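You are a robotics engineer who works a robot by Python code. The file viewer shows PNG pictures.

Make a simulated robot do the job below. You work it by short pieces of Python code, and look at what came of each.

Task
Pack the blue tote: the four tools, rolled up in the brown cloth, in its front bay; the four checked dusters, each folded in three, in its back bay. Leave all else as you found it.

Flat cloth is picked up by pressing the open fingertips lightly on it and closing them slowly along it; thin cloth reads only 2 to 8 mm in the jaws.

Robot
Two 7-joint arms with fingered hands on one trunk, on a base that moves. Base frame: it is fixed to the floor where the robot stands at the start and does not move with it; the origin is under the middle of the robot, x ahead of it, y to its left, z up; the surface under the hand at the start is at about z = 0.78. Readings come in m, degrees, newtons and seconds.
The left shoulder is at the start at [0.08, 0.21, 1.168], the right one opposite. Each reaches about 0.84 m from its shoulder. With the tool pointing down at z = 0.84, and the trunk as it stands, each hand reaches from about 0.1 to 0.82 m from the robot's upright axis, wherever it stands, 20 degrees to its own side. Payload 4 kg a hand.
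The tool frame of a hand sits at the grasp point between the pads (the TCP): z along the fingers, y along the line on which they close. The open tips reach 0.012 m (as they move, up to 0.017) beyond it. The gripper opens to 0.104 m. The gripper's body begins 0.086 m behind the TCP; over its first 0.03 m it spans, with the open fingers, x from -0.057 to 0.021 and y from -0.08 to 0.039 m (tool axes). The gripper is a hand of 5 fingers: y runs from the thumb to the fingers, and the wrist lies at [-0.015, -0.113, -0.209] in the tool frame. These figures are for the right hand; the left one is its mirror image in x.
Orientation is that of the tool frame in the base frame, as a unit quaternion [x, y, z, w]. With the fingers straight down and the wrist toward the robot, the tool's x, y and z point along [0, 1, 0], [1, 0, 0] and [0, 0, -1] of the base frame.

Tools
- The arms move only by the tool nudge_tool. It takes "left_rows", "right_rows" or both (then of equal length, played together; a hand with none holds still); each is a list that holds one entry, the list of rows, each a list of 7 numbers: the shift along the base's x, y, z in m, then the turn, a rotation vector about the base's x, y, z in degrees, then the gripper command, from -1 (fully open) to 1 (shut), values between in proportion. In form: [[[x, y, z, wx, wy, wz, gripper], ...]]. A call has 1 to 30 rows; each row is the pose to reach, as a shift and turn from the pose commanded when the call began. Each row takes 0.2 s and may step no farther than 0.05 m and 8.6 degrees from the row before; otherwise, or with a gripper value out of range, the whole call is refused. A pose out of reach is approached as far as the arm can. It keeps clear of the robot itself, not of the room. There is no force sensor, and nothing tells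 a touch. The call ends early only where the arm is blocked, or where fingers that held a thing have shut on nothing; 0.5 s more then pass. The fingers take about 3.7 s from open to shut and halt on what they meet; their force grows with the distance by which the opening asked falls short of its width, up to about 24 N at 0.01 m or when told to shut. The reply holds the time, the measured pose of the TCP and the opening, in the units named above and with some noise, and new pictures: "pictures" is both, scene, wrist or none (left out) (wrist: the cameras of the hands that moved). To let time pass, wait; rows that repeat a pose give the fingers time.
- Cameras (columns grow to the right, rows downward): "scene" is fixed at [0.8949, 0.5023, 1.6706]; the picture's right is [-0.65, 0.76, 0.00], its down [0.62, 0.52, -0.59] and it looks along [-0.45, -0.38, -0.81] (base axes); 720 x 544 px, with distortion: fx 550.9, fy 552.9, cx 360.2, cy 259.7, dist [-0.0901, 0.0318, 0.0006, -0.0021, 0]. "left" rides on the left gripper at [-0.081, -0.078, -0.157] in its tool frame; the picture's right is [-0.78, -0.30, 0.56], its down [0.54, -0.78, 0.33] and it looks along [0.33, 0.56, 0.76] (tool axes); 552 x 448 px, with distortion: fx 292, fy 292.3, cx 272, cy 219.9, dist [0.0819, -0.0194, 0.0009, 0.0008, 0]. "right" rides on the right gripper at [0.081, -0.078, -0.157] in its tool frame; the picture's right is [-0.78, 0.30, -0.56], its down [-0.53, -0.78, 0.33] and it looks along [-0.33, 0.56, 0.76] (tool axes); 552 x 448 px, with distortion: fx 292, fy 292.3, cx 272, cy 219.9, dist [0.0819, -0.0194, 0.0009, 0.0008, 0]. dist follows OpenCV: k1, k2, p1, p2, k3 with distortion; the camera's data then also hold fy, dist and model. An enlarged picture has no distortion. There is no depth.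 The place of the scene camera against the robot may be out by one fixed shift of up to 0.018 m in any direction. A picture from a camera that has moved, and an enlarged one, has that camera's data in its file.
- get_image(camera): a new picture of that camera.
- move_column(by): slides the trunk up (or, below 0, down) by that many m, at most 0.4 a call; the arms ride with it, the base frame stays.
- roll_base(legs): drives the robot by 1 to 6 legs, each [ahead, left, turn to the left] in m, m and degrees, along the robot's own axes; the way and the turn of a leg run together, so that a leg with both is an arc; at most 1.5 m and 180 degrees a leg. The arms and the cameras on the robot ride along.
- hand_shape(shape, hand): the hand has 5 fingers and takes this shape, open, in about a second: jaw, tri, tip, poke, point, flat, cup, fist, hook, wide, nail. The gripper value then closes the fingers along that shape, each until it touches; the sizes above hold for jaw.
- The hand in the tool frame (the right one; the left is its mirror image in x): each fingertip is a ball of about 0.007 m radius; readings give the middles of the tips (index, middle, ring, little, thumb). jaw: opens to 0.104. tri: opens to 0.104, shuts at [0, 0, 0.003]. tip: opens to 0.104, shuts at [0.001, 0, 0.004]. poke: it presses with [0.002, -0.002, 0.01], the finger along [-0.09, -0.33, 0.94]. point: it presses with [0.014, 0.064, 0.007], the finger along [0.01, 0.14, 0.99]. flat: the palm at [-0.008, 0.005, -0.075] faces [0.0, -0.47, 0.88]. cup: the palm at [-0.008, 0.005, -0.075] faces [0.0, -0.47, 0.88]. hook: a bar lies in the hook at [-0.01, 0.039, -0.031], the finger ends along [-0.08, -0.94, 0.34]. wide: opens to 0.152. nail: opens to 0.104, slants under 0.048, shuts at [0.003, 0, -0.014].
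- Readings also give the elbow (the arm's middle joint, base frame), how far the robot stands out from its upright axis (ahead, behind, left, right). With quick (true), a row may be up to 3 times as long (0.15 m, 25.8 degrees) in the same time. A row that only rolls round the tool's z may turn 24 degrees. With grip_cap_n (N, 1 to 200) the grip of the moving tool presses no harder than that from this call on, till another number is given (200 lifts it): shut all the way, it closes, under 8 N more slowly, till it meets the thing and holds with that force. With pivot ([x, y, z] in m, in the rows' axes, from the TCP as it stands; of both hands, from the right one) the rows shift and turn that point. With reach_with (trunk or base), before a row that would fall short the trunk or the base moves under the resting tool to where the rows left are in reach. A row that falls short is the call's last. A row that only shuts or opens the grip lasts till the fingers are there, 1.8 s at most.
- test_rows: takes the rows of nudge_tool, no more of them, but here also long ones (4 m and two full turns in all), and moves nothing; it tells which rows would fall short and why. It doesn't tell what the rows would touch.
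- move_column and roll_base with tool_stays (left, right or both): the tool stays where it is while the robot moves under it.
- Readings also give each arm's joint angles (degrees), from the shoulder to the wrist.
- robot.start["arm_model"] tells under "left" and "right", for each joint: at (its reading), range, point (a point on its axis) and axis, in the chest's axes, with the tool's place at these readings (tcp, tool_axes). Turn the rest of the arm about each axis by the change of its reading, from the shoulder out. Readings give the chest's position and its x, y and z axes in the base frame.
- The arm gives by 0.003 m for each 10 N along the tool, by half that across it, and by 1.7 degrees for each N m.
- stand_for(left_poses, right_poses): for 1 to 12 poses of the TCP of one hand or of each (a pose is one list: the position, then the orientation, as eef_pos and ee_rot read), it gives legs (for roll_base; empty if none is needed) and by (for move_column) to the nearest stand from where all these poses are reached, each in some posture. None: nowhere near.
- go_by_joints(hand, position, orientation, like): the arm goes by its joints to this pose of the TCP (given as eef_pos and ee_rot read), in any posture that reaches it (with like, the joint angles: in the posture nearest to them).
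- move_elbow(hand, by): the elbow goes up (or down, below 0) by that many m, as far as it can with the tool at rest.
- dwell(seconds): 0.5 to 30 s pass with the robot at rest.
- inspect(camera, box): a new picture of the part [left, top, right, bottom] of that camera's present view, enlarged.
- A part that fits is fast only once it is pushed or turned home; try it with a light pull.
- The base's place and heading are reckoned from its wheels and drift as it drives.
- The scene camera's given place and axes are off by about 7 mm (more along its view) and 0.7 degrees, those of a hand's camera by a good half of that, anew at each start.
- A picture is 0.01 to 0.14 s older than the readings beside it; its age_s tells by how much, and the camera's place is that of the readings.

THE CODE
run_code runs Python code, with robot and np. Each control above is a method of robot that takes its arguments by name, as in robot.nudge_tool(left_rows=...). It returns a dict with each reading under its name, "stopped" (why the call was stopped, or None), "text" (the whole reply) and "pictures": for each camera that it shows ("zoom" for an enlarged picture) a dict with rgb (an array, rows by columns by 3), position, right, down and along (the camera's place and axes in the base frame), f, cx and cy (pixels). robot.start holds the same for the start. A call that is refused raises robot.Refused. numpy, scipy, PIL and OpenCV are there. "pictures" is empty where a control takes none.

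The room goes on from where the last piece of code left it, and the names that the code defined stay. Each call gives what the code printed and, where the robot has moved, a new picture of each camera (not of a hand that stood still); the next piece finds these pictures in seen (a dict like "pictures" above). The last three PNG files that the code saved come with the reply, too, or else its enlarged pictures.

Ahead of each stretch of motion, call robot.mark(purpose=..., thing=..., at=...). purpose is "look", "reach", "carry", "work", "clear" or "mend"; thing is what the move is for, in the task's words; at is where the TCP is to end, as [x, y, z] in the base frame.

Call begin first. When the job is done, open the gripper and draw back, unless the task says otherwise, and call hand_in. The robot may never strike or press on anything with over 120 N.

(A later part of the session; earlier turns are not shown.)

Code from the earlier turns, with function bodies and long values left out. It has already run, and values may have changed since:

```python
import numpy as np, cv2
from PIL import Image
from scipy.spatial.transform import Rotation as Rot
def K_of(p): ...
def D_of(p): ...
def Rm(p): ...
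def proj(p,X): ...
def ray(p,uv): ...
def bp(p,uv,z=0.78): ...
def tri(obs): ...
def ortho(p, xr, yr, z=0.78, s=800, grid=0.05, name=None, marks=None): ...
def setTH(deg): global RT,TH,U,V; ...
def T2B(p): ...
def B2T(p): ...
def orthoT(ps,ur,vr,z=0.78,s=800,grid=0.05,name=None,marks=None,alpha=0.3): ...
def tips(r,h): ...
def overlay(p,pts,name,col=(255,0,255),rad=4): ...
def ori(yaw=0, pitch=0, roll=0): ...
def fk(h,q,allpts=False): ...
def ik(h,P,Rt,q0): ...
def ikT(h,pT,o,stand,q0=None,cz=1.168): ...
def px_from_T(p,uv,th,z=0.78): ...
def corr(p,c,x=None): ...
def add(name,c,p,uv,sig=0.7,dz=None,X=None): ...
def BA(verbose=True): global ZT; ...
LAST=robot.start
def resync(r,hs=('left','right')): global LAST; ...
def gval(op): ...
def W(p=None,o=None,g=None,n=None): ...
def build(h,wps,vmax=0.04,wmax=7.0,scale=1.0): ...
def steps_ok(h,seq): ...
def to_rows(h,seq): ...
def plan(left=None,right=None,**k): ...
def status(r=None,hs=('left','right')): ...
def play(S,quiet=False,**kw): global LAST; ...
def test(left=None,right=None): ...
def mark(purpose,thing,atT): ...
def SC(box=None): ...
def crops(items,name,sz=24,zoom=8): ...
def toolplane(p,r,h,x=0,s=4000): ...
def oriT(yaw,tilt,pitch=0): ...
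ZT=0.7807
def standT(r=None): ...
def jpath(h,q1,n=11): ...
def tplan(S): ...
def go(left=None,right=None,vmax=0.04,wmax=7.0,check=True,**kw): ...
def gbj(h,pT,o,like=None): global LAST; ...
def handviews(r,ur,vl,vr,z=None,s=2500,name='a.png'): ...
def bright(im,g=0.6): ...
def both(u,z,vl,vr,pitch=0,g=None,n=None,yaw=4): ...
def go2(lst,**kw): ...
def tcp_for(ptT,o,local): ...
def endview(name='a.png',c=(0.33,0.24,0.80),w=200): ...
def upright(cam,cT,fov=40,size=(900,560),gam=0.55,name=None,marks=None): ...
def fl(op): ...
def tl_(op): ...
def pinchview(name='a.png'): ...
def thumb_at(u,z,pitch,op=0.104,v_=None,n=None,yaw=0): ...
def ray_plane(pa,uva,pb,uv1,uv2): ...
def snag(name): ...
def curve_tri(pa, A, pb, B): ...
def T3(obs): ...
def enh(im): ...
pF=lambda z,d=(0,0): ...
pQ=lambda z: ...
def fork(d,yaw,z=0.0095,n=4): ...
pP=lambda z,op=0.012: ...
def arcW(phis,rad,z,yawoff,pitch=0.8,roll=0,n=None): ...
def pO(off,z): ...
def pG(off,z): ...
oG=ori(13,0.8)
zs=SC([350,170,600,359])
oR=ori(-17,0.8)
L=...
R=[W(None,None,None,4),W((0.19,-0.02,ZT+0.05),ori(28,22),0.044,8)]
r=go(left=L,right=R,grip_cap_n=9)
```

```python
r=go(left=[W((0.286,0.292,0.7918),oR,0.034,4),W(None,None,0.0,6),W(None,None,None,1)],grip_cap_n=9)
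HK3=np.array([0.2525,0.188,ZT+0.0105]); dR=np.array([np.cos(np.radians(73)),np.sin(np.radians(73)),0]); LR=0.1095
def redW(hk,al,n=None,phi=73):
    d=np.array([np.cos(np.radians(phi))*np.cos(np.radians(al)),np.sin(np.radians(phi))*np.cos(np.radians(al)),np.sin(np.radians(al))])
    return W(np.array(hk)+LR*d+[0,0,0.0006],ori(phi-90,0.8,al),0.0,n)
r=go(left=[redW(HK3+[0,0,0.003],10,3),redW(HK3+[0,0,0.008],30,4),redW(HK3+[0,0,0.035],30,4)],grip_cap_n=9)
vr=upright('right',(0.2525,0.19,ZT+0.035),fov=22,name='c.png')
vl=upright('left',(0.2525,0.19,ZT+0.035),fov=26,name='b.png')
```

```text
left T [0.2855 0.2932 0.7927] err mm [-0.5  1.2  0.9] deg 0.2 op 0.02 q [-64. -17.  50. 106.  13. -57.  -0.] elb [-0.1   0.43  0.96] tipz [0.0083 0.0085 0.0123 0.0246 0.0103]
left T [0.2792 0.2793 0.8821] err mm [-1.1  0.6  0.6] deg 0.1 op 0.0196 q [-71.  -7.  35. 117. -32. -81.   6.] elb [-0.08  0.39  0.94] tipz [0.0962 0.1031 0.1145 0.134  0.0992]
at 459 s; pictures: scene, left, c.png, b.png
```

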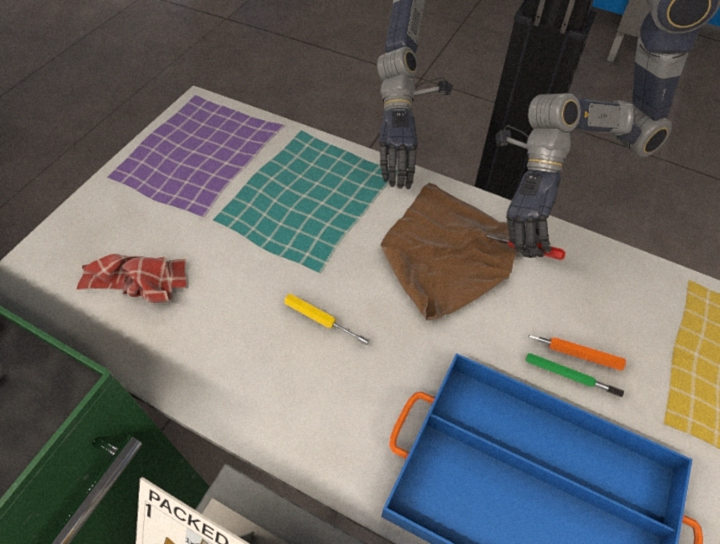

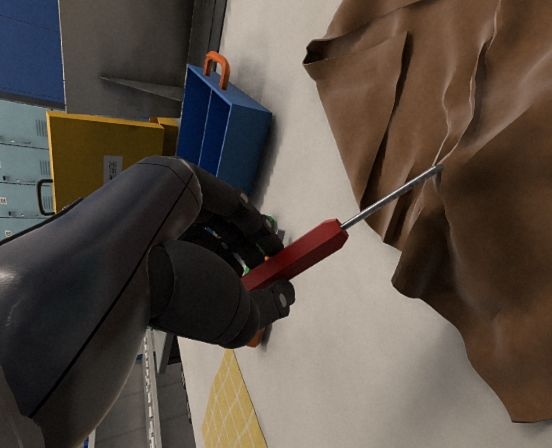

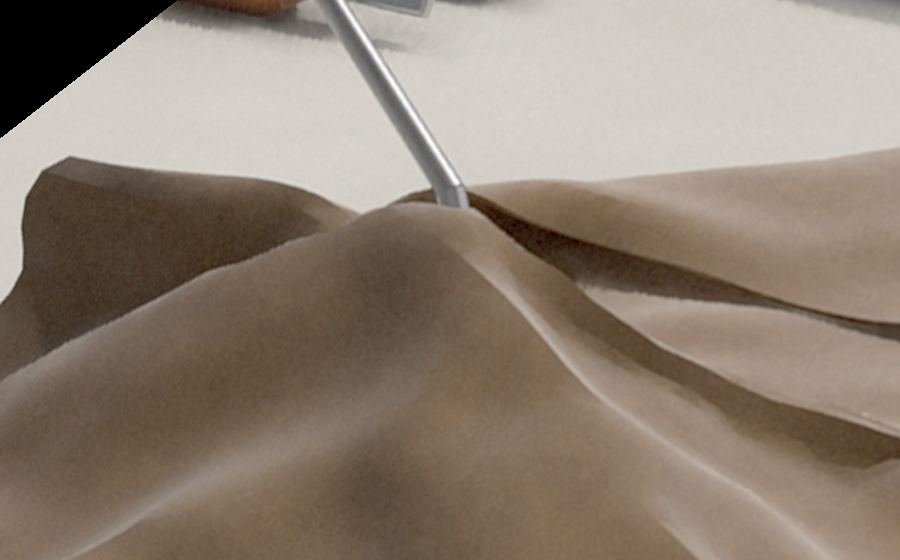

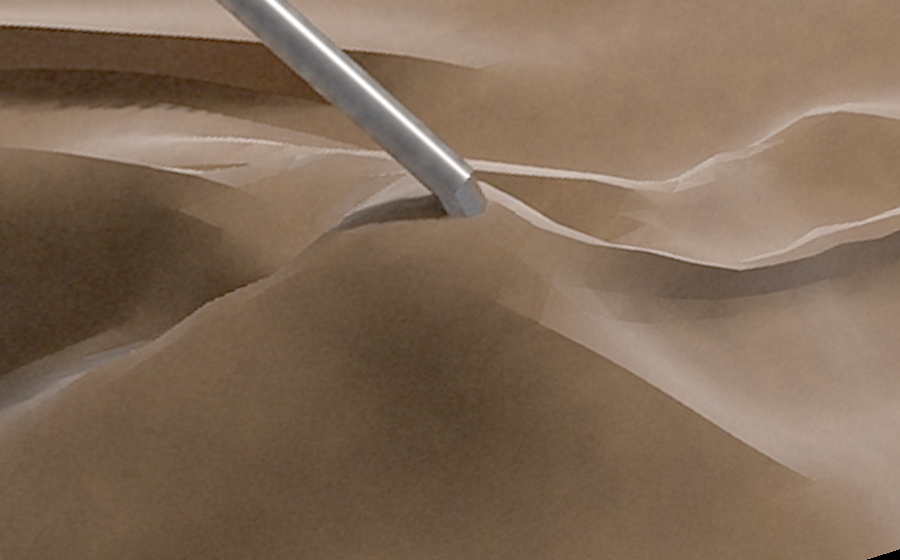

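```python
handviews(r,(0.10,0.28),None,(-0.04,0.2),z=ZT+0.003,name='c.png',s=3500)
zs=SC([350,170,600,359])
orthoT([zs],(0.1,0.5),(-0.06,0.38),z=ZT+0.003,s=2000,grid=0.02,name='b.png',alpha=0.15)
```

```text
at 459 s; pictures: c.png, b.png
```

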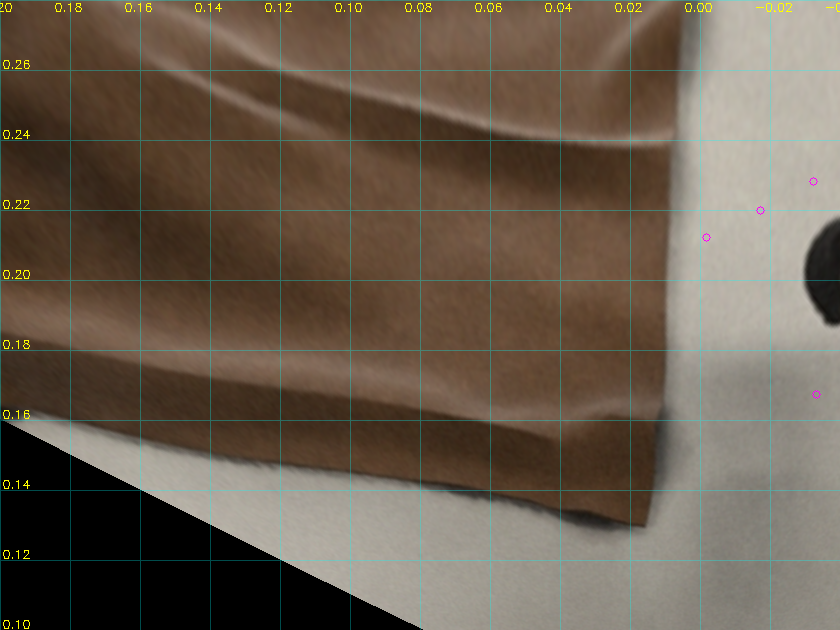

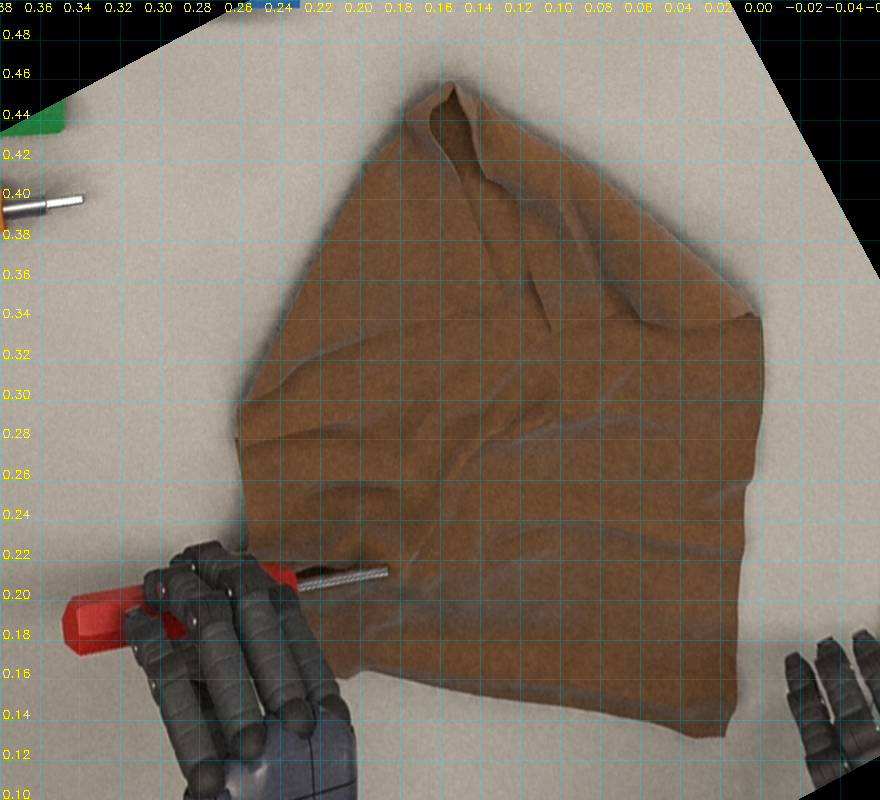

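```python
mark('mend','brown cloth',(0.162,0.04,0.7924))
o6=ori(6,0.8)
r=go(right=[W((0.165,0.035,ZT+0.04),ori(8,3),0.04,5),W((0.162,0.04,0.7965),o6,0.038,3),W((0.162,0.04,0.7924),o6,0.038,2),W(None,ori(6,3),0.0,13),W(None,None,0.0,2)],grip_cap_n=9)
zr_=robot.inspect(camera='right',box=[162,190,362,352])['pictures']['zoom']; Image.fromarray(bright(zr_['rgb'])).save('a.png')
status(r,['left'])
```

```text
right T [0.1617 0.0397 0.7928] err mm [-0.3 -0.3  0.4] deg 0.2 op 0.0056 q [ 19. -44. -27. 119. -18. -39.  -1.] elb [-0.26 -0.01  1.03] tipz [0.0084 0.0095 0.0121 0.0246 0.0106]
left T [0.2798 0.2797 0.8819] err mm [-0.4  1.   0.4] deg 0.1 op 0.0181 q [-71.  -6.  35. 117. -32. -81.   6.] elb [-0.07  0.39  0.94] tipz [0.0939 0.1029 0.1143 0.133  0.099 ]
at 464 s; pictures: scene, right, a.png
```

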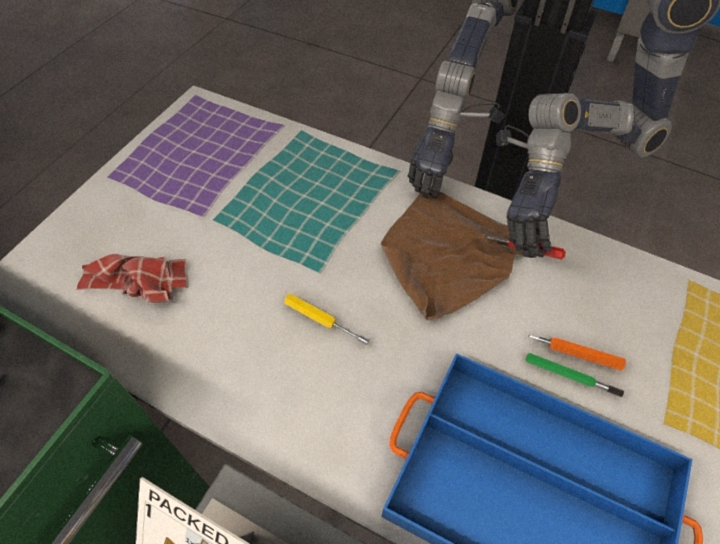

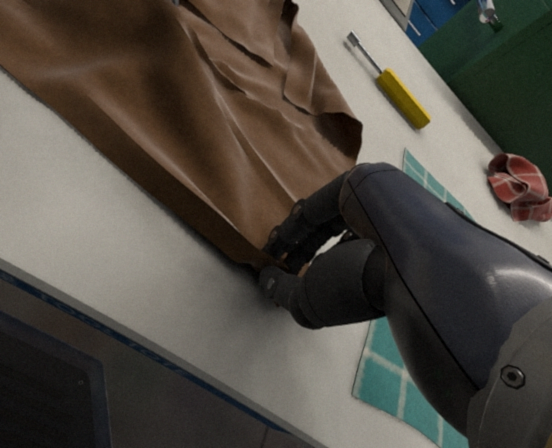

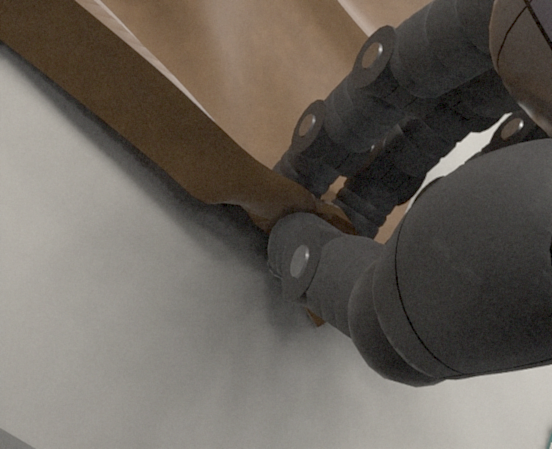

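```python
mark('mend','red tool',(0.262,0.225,ZT+0.065))
L=[redW((0.25,0.182,ZT+0.065),5,5),redW((0.245,0.168,ZT+0.105),-22,5),redW((0.24,0.152,ZT+0.142),-45,5),W(None,None,None,2)]
R=[W((0.164,0.04,ZT+0.03),ori(6,5),0.0,5),W((0.172,0.04,ZT+0.07),ori(8,10),0.0,8)]
r=go(left=L,right=R,grip_cap_n=9)
vr=upright('right',(0.24,0.152,ZT+0.125),fov=30,name='c.png')
vl=upright('left',(0.24,0.152,ZT+0.13),fov=26,name='b.png')
```

```text
left T [0.2623 0.2266 0.8463] err mm [-0.3  0.6  0.4] deg 0.2 op 0.0178 q [-50. -10.  56.  99.  61. -71. -14.] elb [-0.1   0.39  0.94] tipz [0.0676 0.0554 0.0454 0.0439 0.0642]
right T [0.1716 0.0401 0.8511] err mm [-0.4  0.1  0.4] deg 0.2 op 0.0056 q [ 14. -47. -26. 128. -17. -38.  -2.] elb [-0.27 -0.02  1.05] tipz [0.0679 0.0687 0.071  0.0836 0.0683]
at 470 s; pictures: scene, right, left, c.png, b.png
```

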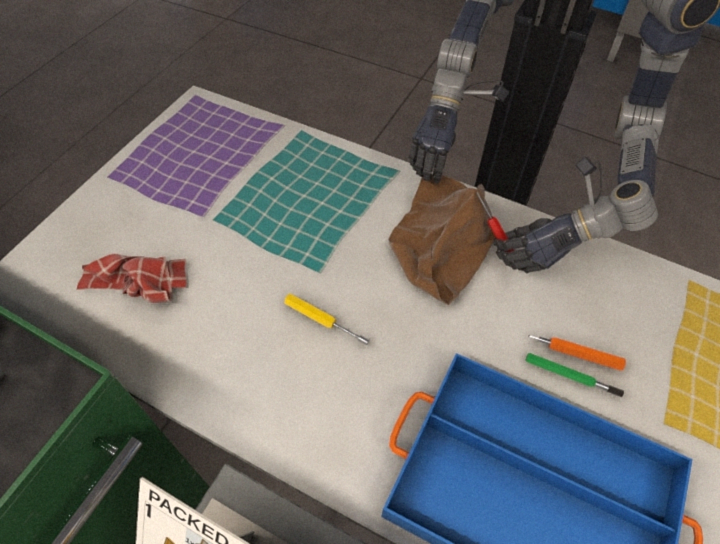

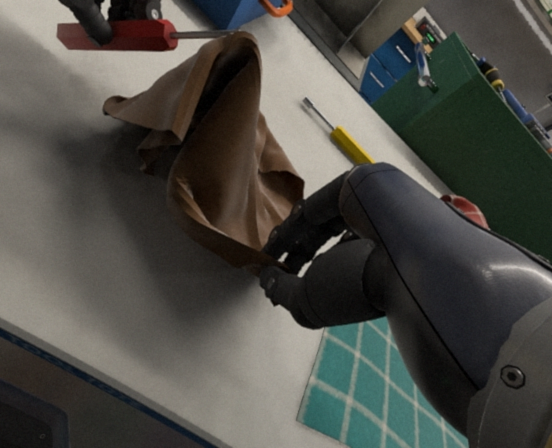

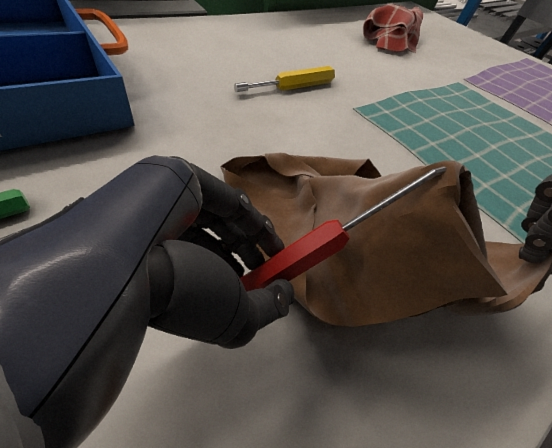

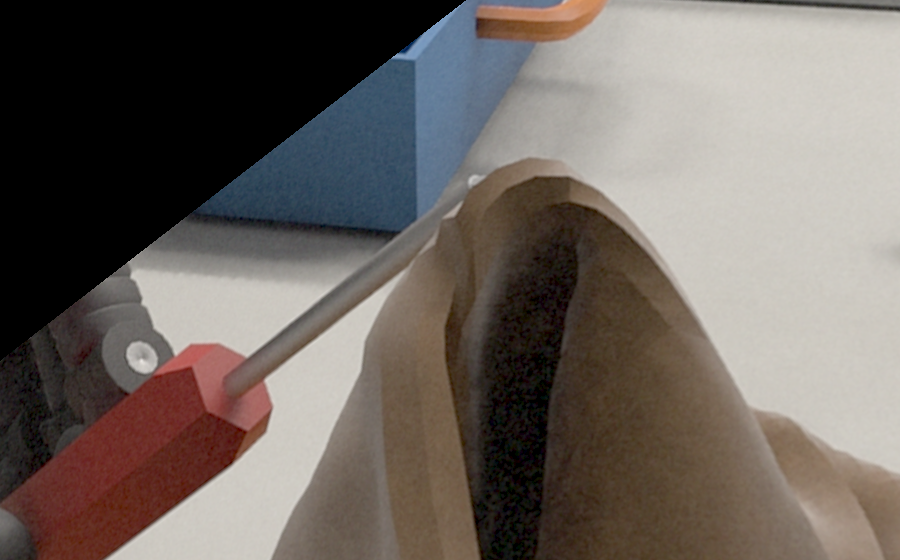

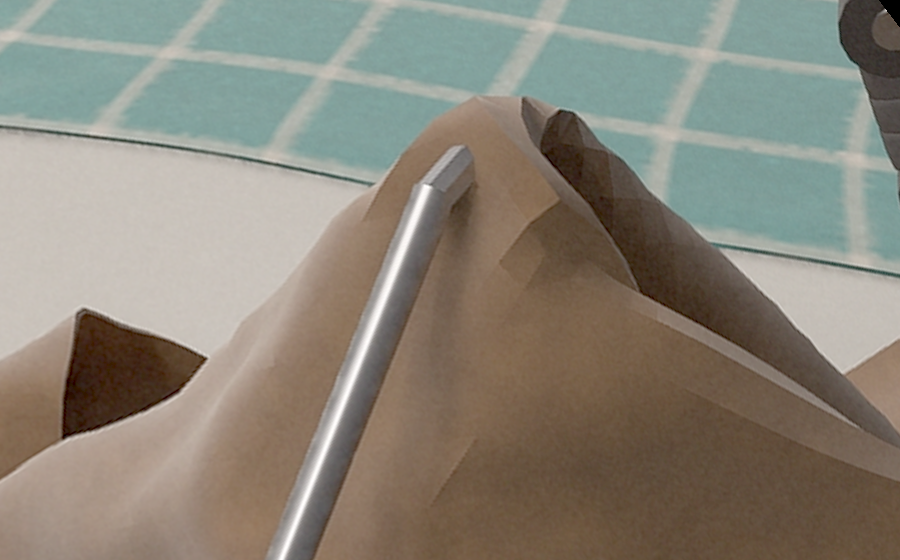

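```python
mark('mend','red tool',(0.265,0.265,0.795))
L=[redW((0.245,0.145,ZT+0.105),-25,4,phi=76),redW((0.248,0.145,ZT+0.055),-8,4,phi=80),redW((0.25,0.15,ZT+0.025),0,3,phi=82),redW((0.25,0.152,ZT+0.0135),0,3,phi=82)]
R=[W((0.165,0.02,ZT+0.05),ori(6,8),0.0,6),W((0.152,0.0,ZT+0.02),ori(6,6),0.0,6)]
r=go(left=L,right=R,grip_cap_n=9)
zs=SC([350,170,600,359]); Image.fromarray(bright(zs['rgb'],0.7)).save('a.png')
vr=upright('right',(0.25,0.19,ZT+0.015),fov=45,name='c.png')
```

```text
left T [0.2649 0.261  0.7952] err mm [-0.3  0.6  0.4] deg 0.4 op 0.0178 q [-58. -17.  32. 110.  -5. -59.  22.] elb [-0.11  0.43  0.96] tipz [0.0105 0.0107 0.0137 0.0268 0.012 ]
right T [ 0.1515 -0.0002  0.8013] err mm [-0.5 -0.2  0.6] deg 0.3 op 0.0056 q [  8. -47. -13. 123.  -7. -33.  -4.] elb [-0.28 -0.05  1.05] tipz [0.0174 0.0184 0.0209 0.0335 0.0188]
at 474 s; pictures: scene, right, left, a.png, c.png
```

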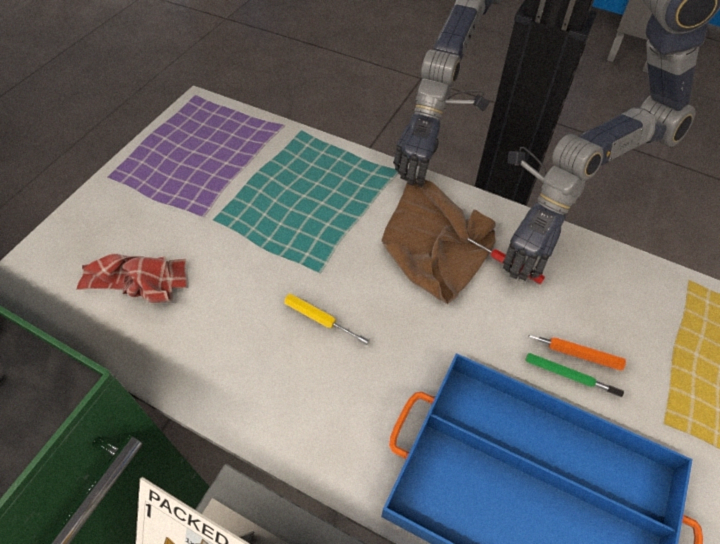

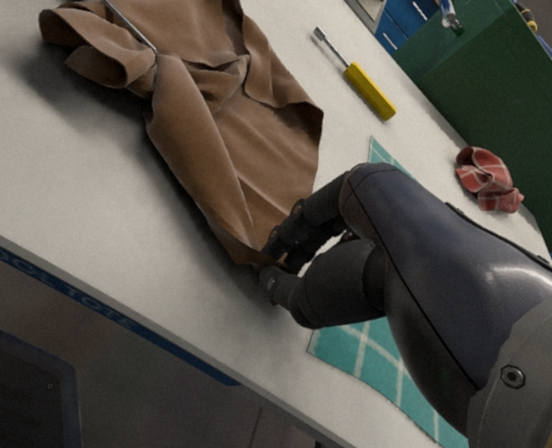

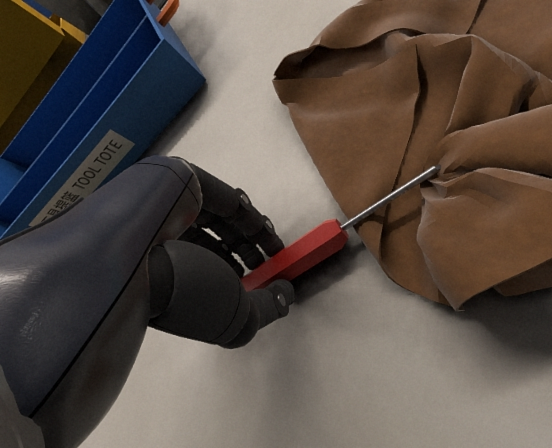

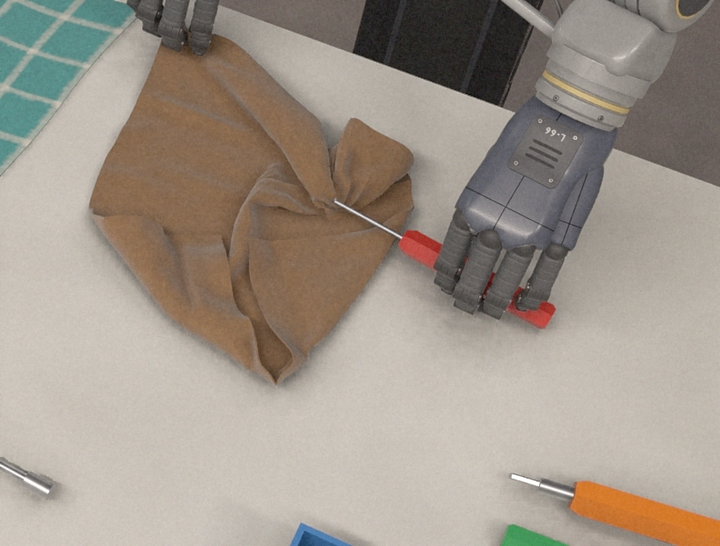

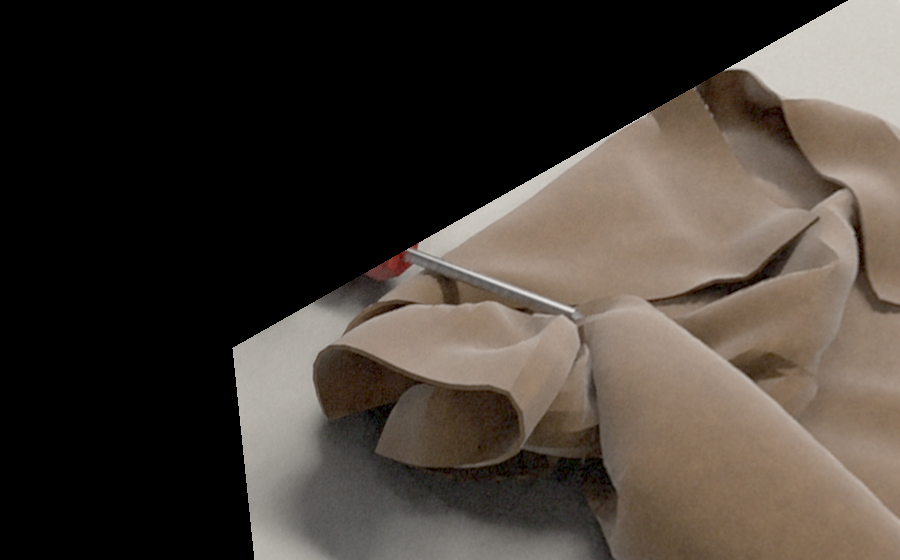

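```python
r=go(left=[W((0.2652,0.2604,0.7922),None,0.0,1),W(None,None,0.034,3)],right=[W((0.152,0.0,ZT+0.016),None,0.028,4)],grip_cap_n=9)
oR=ori(-8,0.8)
mark('mend','red tool',(0.267,0.275,0.792))
L=[W((0.265,0.265,ZT+0.05),None,0.03,3),W((0.26,0.40,ZT+0.08),ori(-45,20),0.015,6),W((0.25,0.44,ZT+0.07),ori(-75,35),0.01,5)]
R=[W((0.148,0.0,ZT+0.05),None,0.034,3),W((0.20,0.10,ZT+0.09),ori(0,3),0.036,5),W((0.262,0.24,ZT+0.075),ori(-6,1),0.036,4),W((0.267,0.275,ZT+0.05),oR,0.036,2)]
r=go(left=L,right=R,grip_cap_n=9)
handviews(r,(0.20,0.32),None,(0.12,0.36),z=ZT+0.0185,name='b.png',s=3500)
```

```text
left T [0.2651 0.2608 0.7927] err mm [-0.1  0.4  0.5] deg 0.4 op 0.0344 q [-58. -17.  32. 109.  -5. -59.  22.] elb [-0.11  0.43  0.96] tipz [0.0096 0.0081 0.0111 0.0246 0.0082]
right T [ 0.1519 -0.0004  0.7979] err mm [-0.1 -0.4  1.2] deg 0.3 op 0.0278 q [  8. -47. -13. 122.  -7. -33.  -4.] elb [-0.28 -0.05  1.05] tipz [0.0153 0.0161 0.0195 0.0316 0.0109]
left T [0.2502 0.441  0.8508] err mm [0.2 1.  0.1] deg 0.3 op 0.0111 q [ -89.  -48.   88.   65.  123.  -88. -108.] elb [-0.07  0.57  1.04] tipz [0.0745 0.0736 0.0786 0.0879 0.06  ]
right T [0.2674 0.2749 0.8306] err mm [ 0.4 -0.1 -0.1] deg 0.2 op 0.0352 q [  79.  -41. -111.   77.  -65.  -66.   48.] elb [-0.1   0.11  1.01] tipz [0.0458 0.0465 0.0501 0.0621 0.0461]
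at 480 s; pictures: scene, right, left, b.png
```

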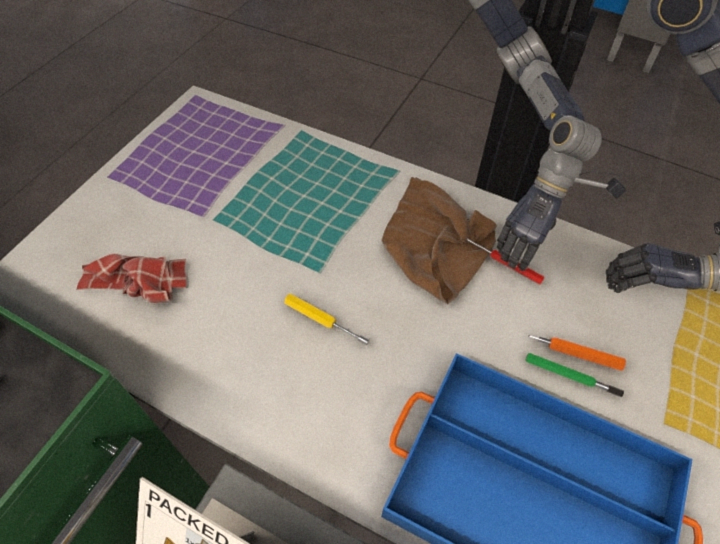

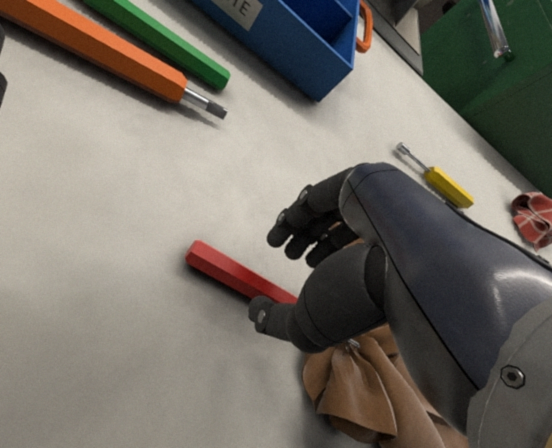

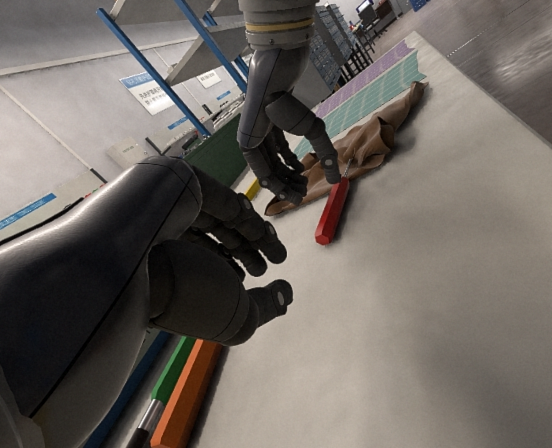

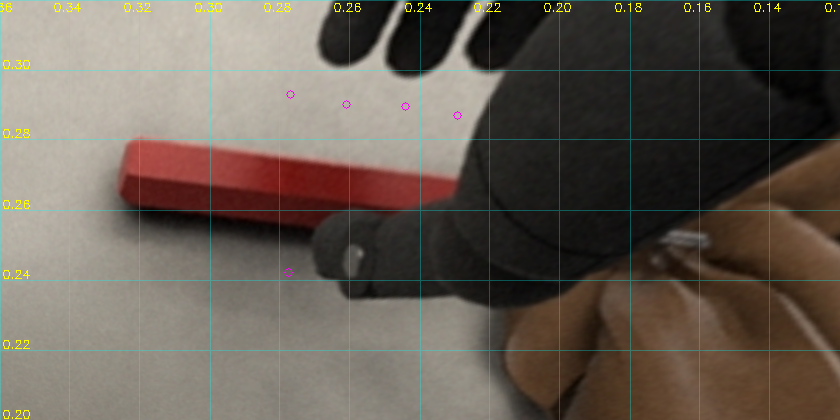

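```python
LR=0.124
def redW(hk,al,n=None,phi=83):
    d=np.array([np.cos(np.radians(phi))*np.cos(np.radians(al)),np.sin(np.radians(phi))*np.cos(np.radians(al)),np.sin(np.radians(al))])
    return W(np.array(hk)+LR*d+[0,0,0.002],ori(phi-90,0.8,al),0.0,n)
oR=ori(-7,0.8)
path=[redW((0.255,0.152,ZT+0.013),12,3),redW((0.255,0.152,ZT+0.02),40,5),redW((0.253,0.155,ZT+0.028),65,5),redW((0.25,0.16,ZT+0.035),88,5)]
S=plan(right=[W((0.27,0.275,0.7918),oR,0.034,4)]+path+[redW((0.245,0.19,ZT+0.09),88,5)]); print(tplan(S))
```

```text
True
at 480 s; pictures: scene
```

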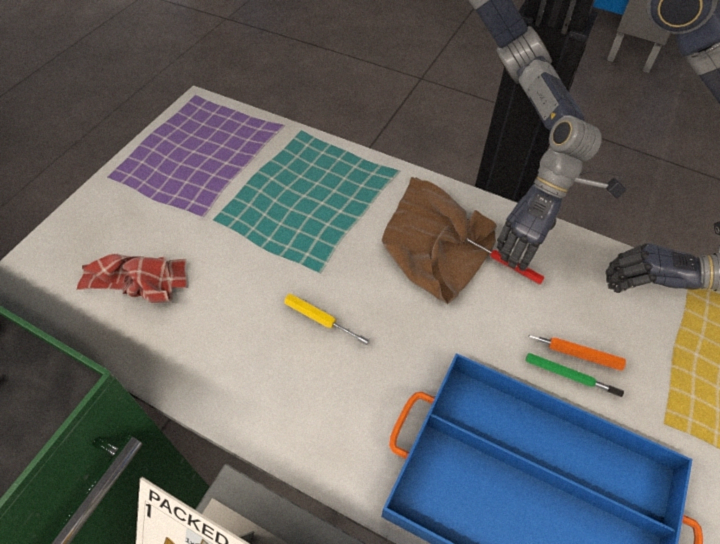

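```python
r=go(right=[W((0.27,0.275,0.7915),oR,0.034,4),W(None,None,0.0,6),W(None,None,None,1)],grip_cap_n=10)
mark('mend','red tool',(0.25,0.165,ZT+0.16))
oP=ori(-78,40)
r=go(right=path,left=[W(None,None,None,9),W((0.245,0.27,ZT+0.05),oP,0.008,9)],grip_cap_n=10)
vl=upright('left',(0.25,0.18,ZT+0.02),fov=30,name='b.png')
zs=SC([420,195,548,292]); Image.fromarray(bright(zs['rgb'],0.7)).save('a.png')
```

```text
right T [0.2703 0.2745 0.7921] err mm [ 0.3 -0.5  0.6] deg 0.5 op 0.0189 q [  80.  -37. -111.   72.  -64.  -62.   53.] elb [-0.1  0.1  1. ] tipz [0.0082 0.008  0.0115 0.0235 0.0085]
left T [0.2453 0.2703 0.8304] err mm [ 0.3  0.3 -0.3] deg 0.4 op 0.01 q [ -87.  -33.   75.   79.  116.  -72. -104.] elb [-0.08  0.52  0.99] tipz [0.054  0.0541 0.0576 0.0676 0.04  ]
right T [0.2514 0.1633 0.9416] err mm [ 0.9 -1.  -0. ] deg 0.3 op 0.0181 q [ 14. -25. -17. 103.  93. -42. -17.] elb [-0.19 -0.04  0.98] tipz [0.1667 0.15   0.1328 0.1197 0.1614]
at 487 s; pictures: scene, right, left, b.png, a.png
```

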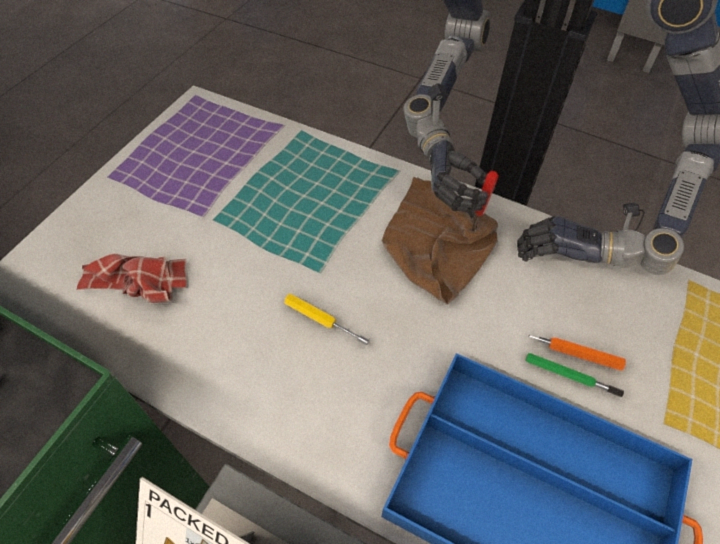

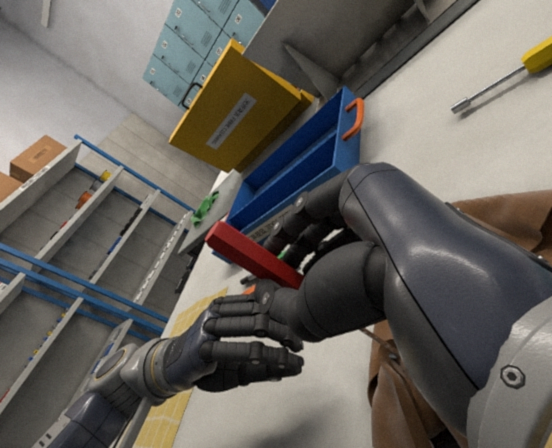

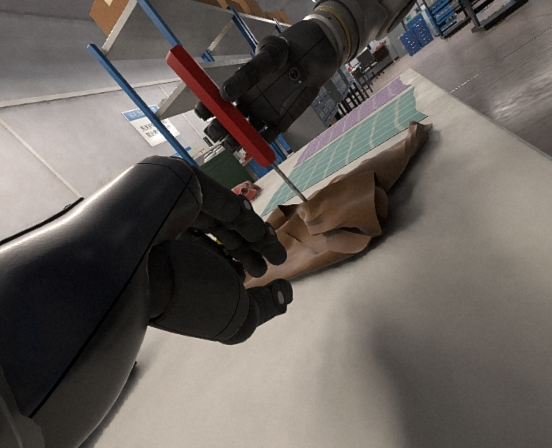

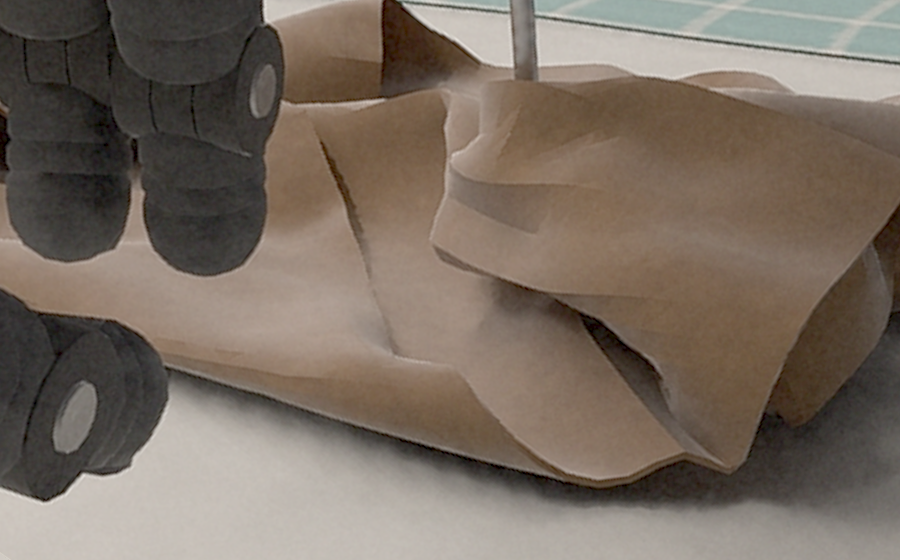

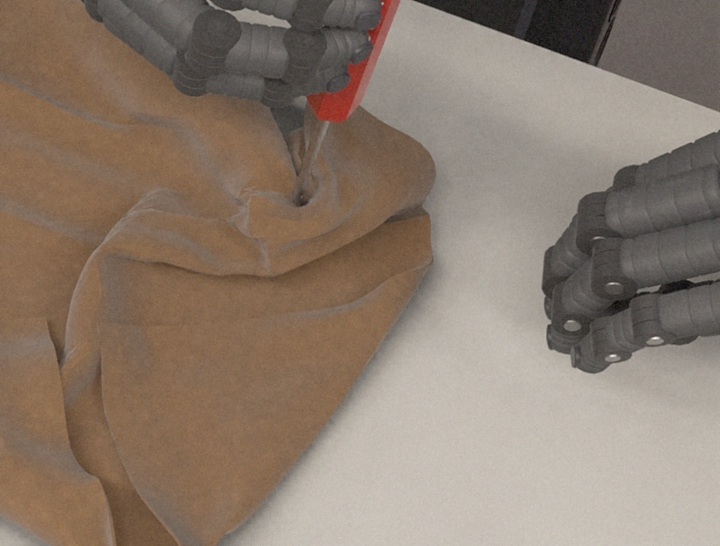

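```python
print(curve_tri(vl,[(735,468),(690,455),(600,483),(520,440),(460,370),(395,355)],zs,[(380,212),(425,210),(432,225),(432,262),(405,285),(340,318)]).round(4))
print(B2T(bp(vl,np.array([[735,468],[690,455],[600,483],[460,370],[600,420]]),z=ZT+0.01)).round(4))
print(B2T(bp(zs,np.array([[428,215],[432,262],[370,262]]),z=ZT+0.01)).round(4))
print(T3([(vl,(527,80)),(zs,(305,185))]))
```

```text
[[ 0.2003  0.1851 -0.0007  0.0023]
 [ 0.2015  0.2007  0.0091  0.    ]
 [ 0.2118  0.2087  0.006   0.    ]
 [ 0.223   0.2114  0.0114  0.0001]
 [ 0.232   0.2125  0.0207  0.0001]
 [ 0.2447  0.2083  0.0189  0.0001]]
[[0.1941 0.2033 0.7907]
 [0.2009 0.2024 0.7907]
 [0.2091 0.2158 0.7907]
 [0.2427 0.191  0.7907]
 [0.2164 0.1977 0.7907]]
[[0.2036 0.2033 0.7907]
 [0.2243 0.2121 0.7907]
 [0.2352 0.1918 0.7907]]
(array([0.2451, 0.1624, 0.0494]), array([0.0003, 0.0003]))
at 487 s; pictures: none, as the robot has not moved
```

```python
pin=(0.226,0.196)
pP=lambda z: tcp_for((pin[0],pin[1],ZT+z),oP,tl_(0.008))
r=go(left=[W(pP(0.05),oP,0.008,4),W(pP(0.015),oP,0.008,3),W(pP(0.006),oP,0.008,3)],grip_cap_n=10)
r=go(right=[redW((0.243,0.163,ZT+0.075),88,5)],grip_cap_n=10)
status(r,['left'])
vl=upright('left',(0.24,0.17,ZT+0.045),fov=35,name='b.png')
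zs=SC([420,195,548,292]); Image.fromarray(bright(zs['rgb'],0.7)).save('a.png')
```

```text
left T [0.2272 0.1894 0.797 ] err mm [-0.3  0.5  1. ] deg 0.4 op 0.0081 q [ -83.  -25.   63.   80.  110.  -62. -106.] elb [-0.08  0.48  0.97] tipz [0.0202 0.0207 0.0215 0.0317 0.0092]
right T [0.2441 0.167  0.9819] err mm [ 0.6 -0.3  0.3] deg 0.3 op 0.0189 q [ 12. -27. -17. 111.  85. -40.  -7.] elb [-0.2  -0.05  0.98] tipz [0.2069 0.1905 0.1732 0.1599 0.2034]
left T [0.2272 0.1893 0.7967] err mm [-0.3  0.4  0.7] deg 0.4 op 0.0041 q [ -83.  -25.   63.   80.  110.  -62. -106.] elb [-0.08  0.48  0.97] tipz [0.0182 0.0184 0.0171 0.0283 0.0089]
at 492 s; pictures: scene, right, left, b.png, a.png
```

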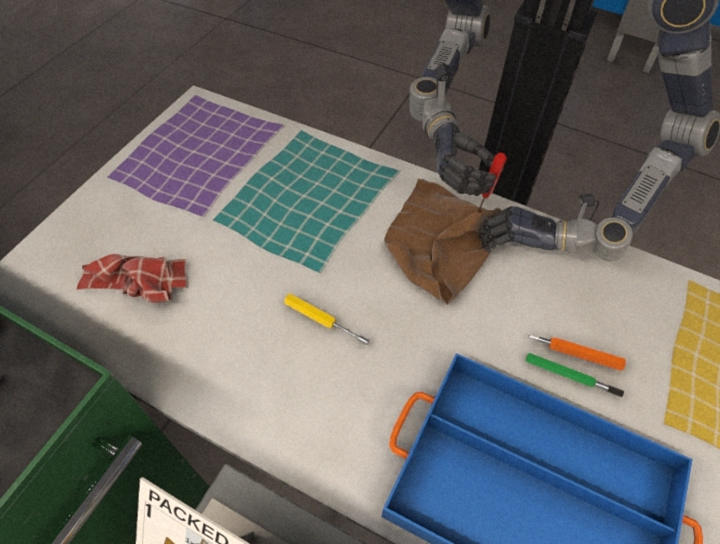

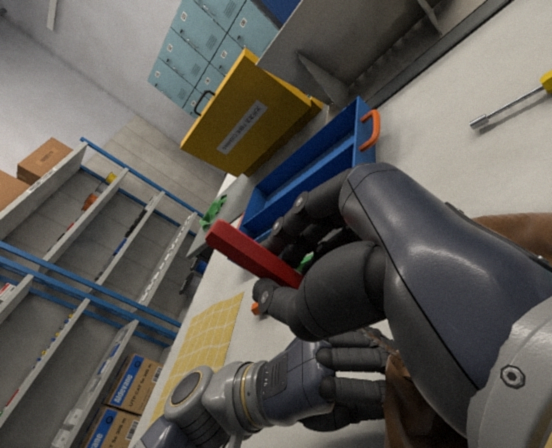

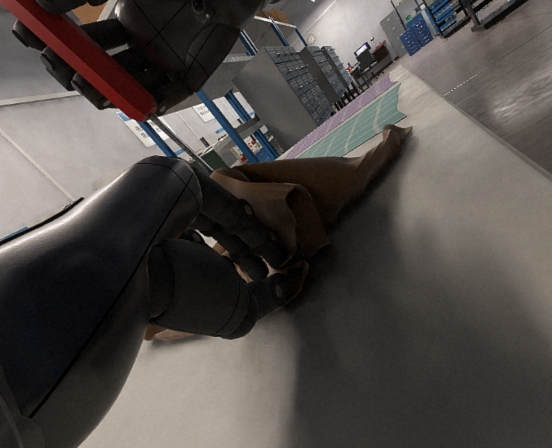

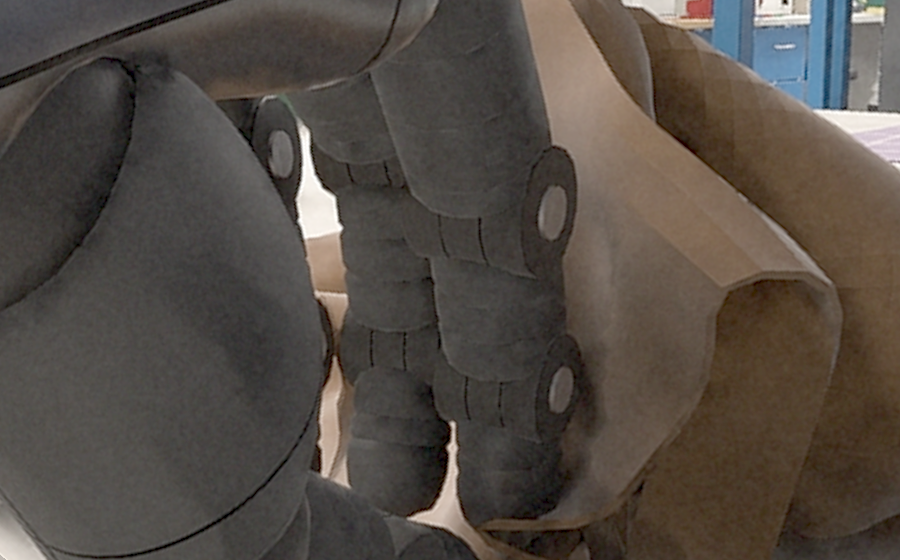

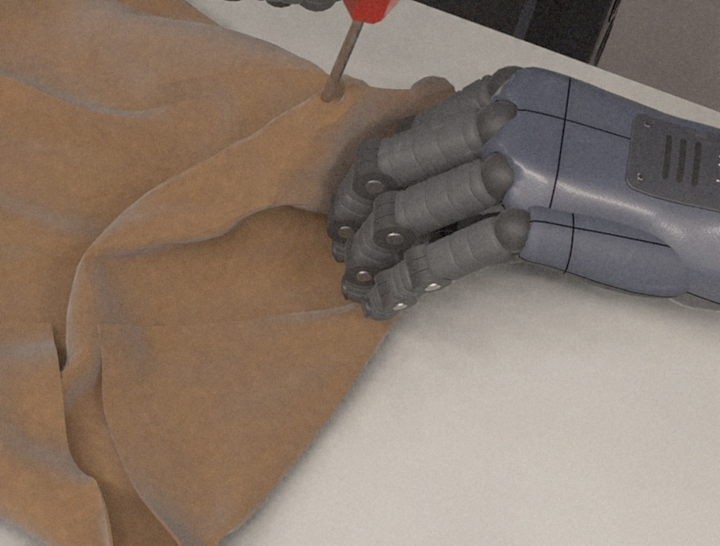

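```python
r=go(left=[W(pP(0.001),oP,0.008,2),W(None,None,None,5)],right=[W(None,None,None,2),redW((0.24,0.165,ZT+0.102),88,5)],grip_cap_n=10)
def lookhook():
    global vl,zs
    hk=B2T(np.array(LAST['right_eef_pos'])+Rot.from_quat(LAST['right_ee_rot']).apply([-LR,0,0])); print('hook nominal',hk-[0,0,ZT])
    vl=upright('left',hk,fov=40,name='b.png')
    ps=SC(); c=proj(ps,T2B(np.array([hk])))[0]
    zs=SC([int(c[0]-48),int(c[1]-30),int(c[0]+48),int(c[1]+42)]); Image.fromarray(bright(zs['rgb'],0.7)).save('a.png')
lookhook()
```

```text
left T [0.227  0.1895 0.7936] err mm [-0.5  0.5  2.6] deg 0.5 op 0.0044 q [ -83.  -25.   63.   79.  110.  -63. -107.] elb [-0.08  0.48  0.97] tipz [0.0164 0.0153 0.014  0.0252 0.0081]
right T [0.2406 0.1685 1.0086] err mm [ 0.  -0.8 -0. ] deg 0.3 op 0.0189 q [ 11. -28. -18. 117.  79. -40.   1.] elb [-0.2  -0.05  0.98] tipz [0.2338 0.2172 0.2007 0.1867 0.2277]
hook nominal [0.2397 0.1639 0.104 ]
at 494 s; pictures: scene, right, left, b.png, a.png
```

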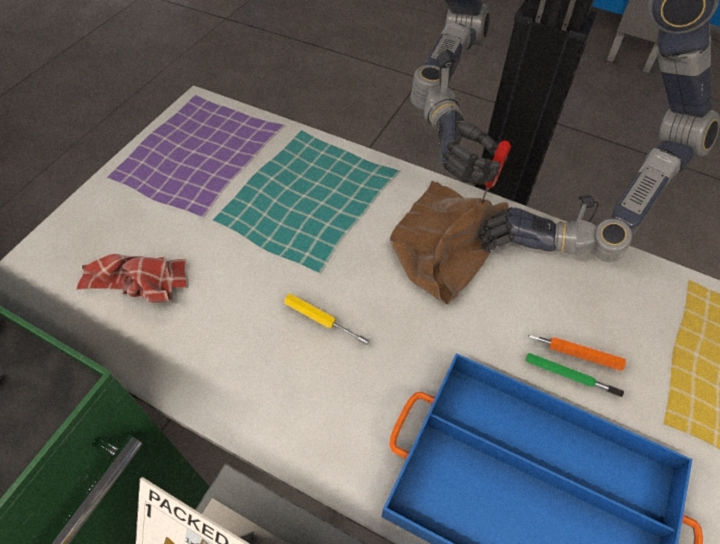

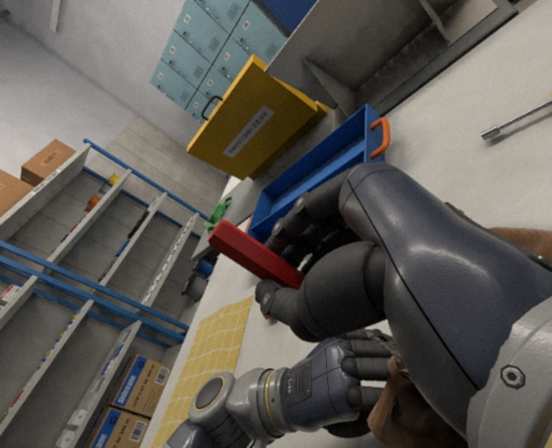

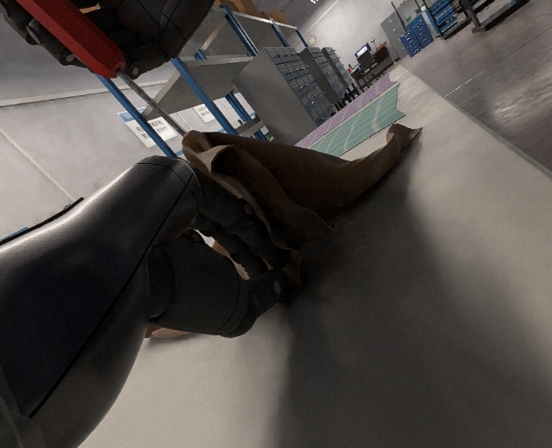

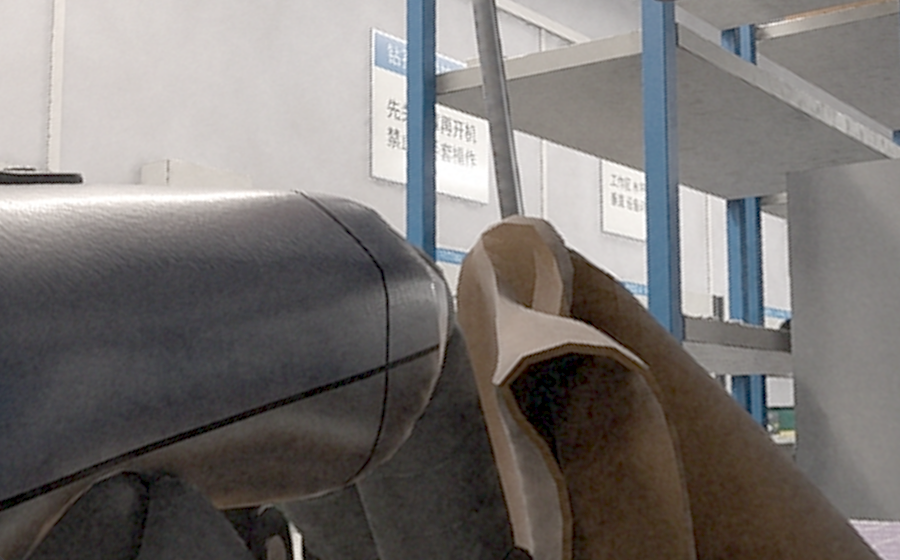

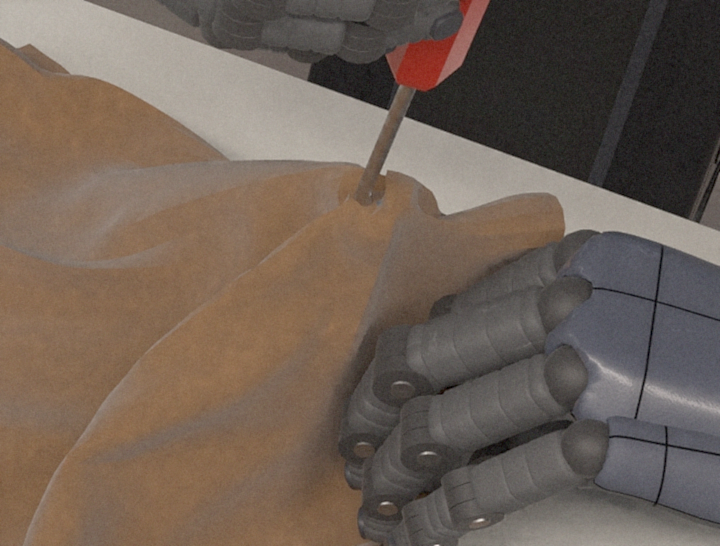

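```python
r=go(right=[redW((0.238,0.167,ZT+0.118),88,5)],grip_cap_n=12)
status(r,['left']); lookhook()
```

```text
right T [0.2387 0.1708 1.025 ] err mm [ 0.2 -0.5  0.4] deg 0.2 op 0.0178 q [ 10. -28. -19. 120.  75. -39.   6.] elb [-0.2  -0.05  0.98] tipz [0.2503 0.2336 0.2164 0.203  0.2441]
left T [0.2272 0.1892 0.794 ] err mm [-0.3  0.3  3. ] deg 0.7 op 0.0044 q [ -83.  -25.   63.   79.  110.  -63. -107.] elb [-0.08  0.48  0.97] tipz [0.0159 0.0157 0.0143 0.0256 0.0085]
hook nominal [0.238  0.1666 0.1204]
at 496 s; pictures: scene, right, b.png, a.png
```

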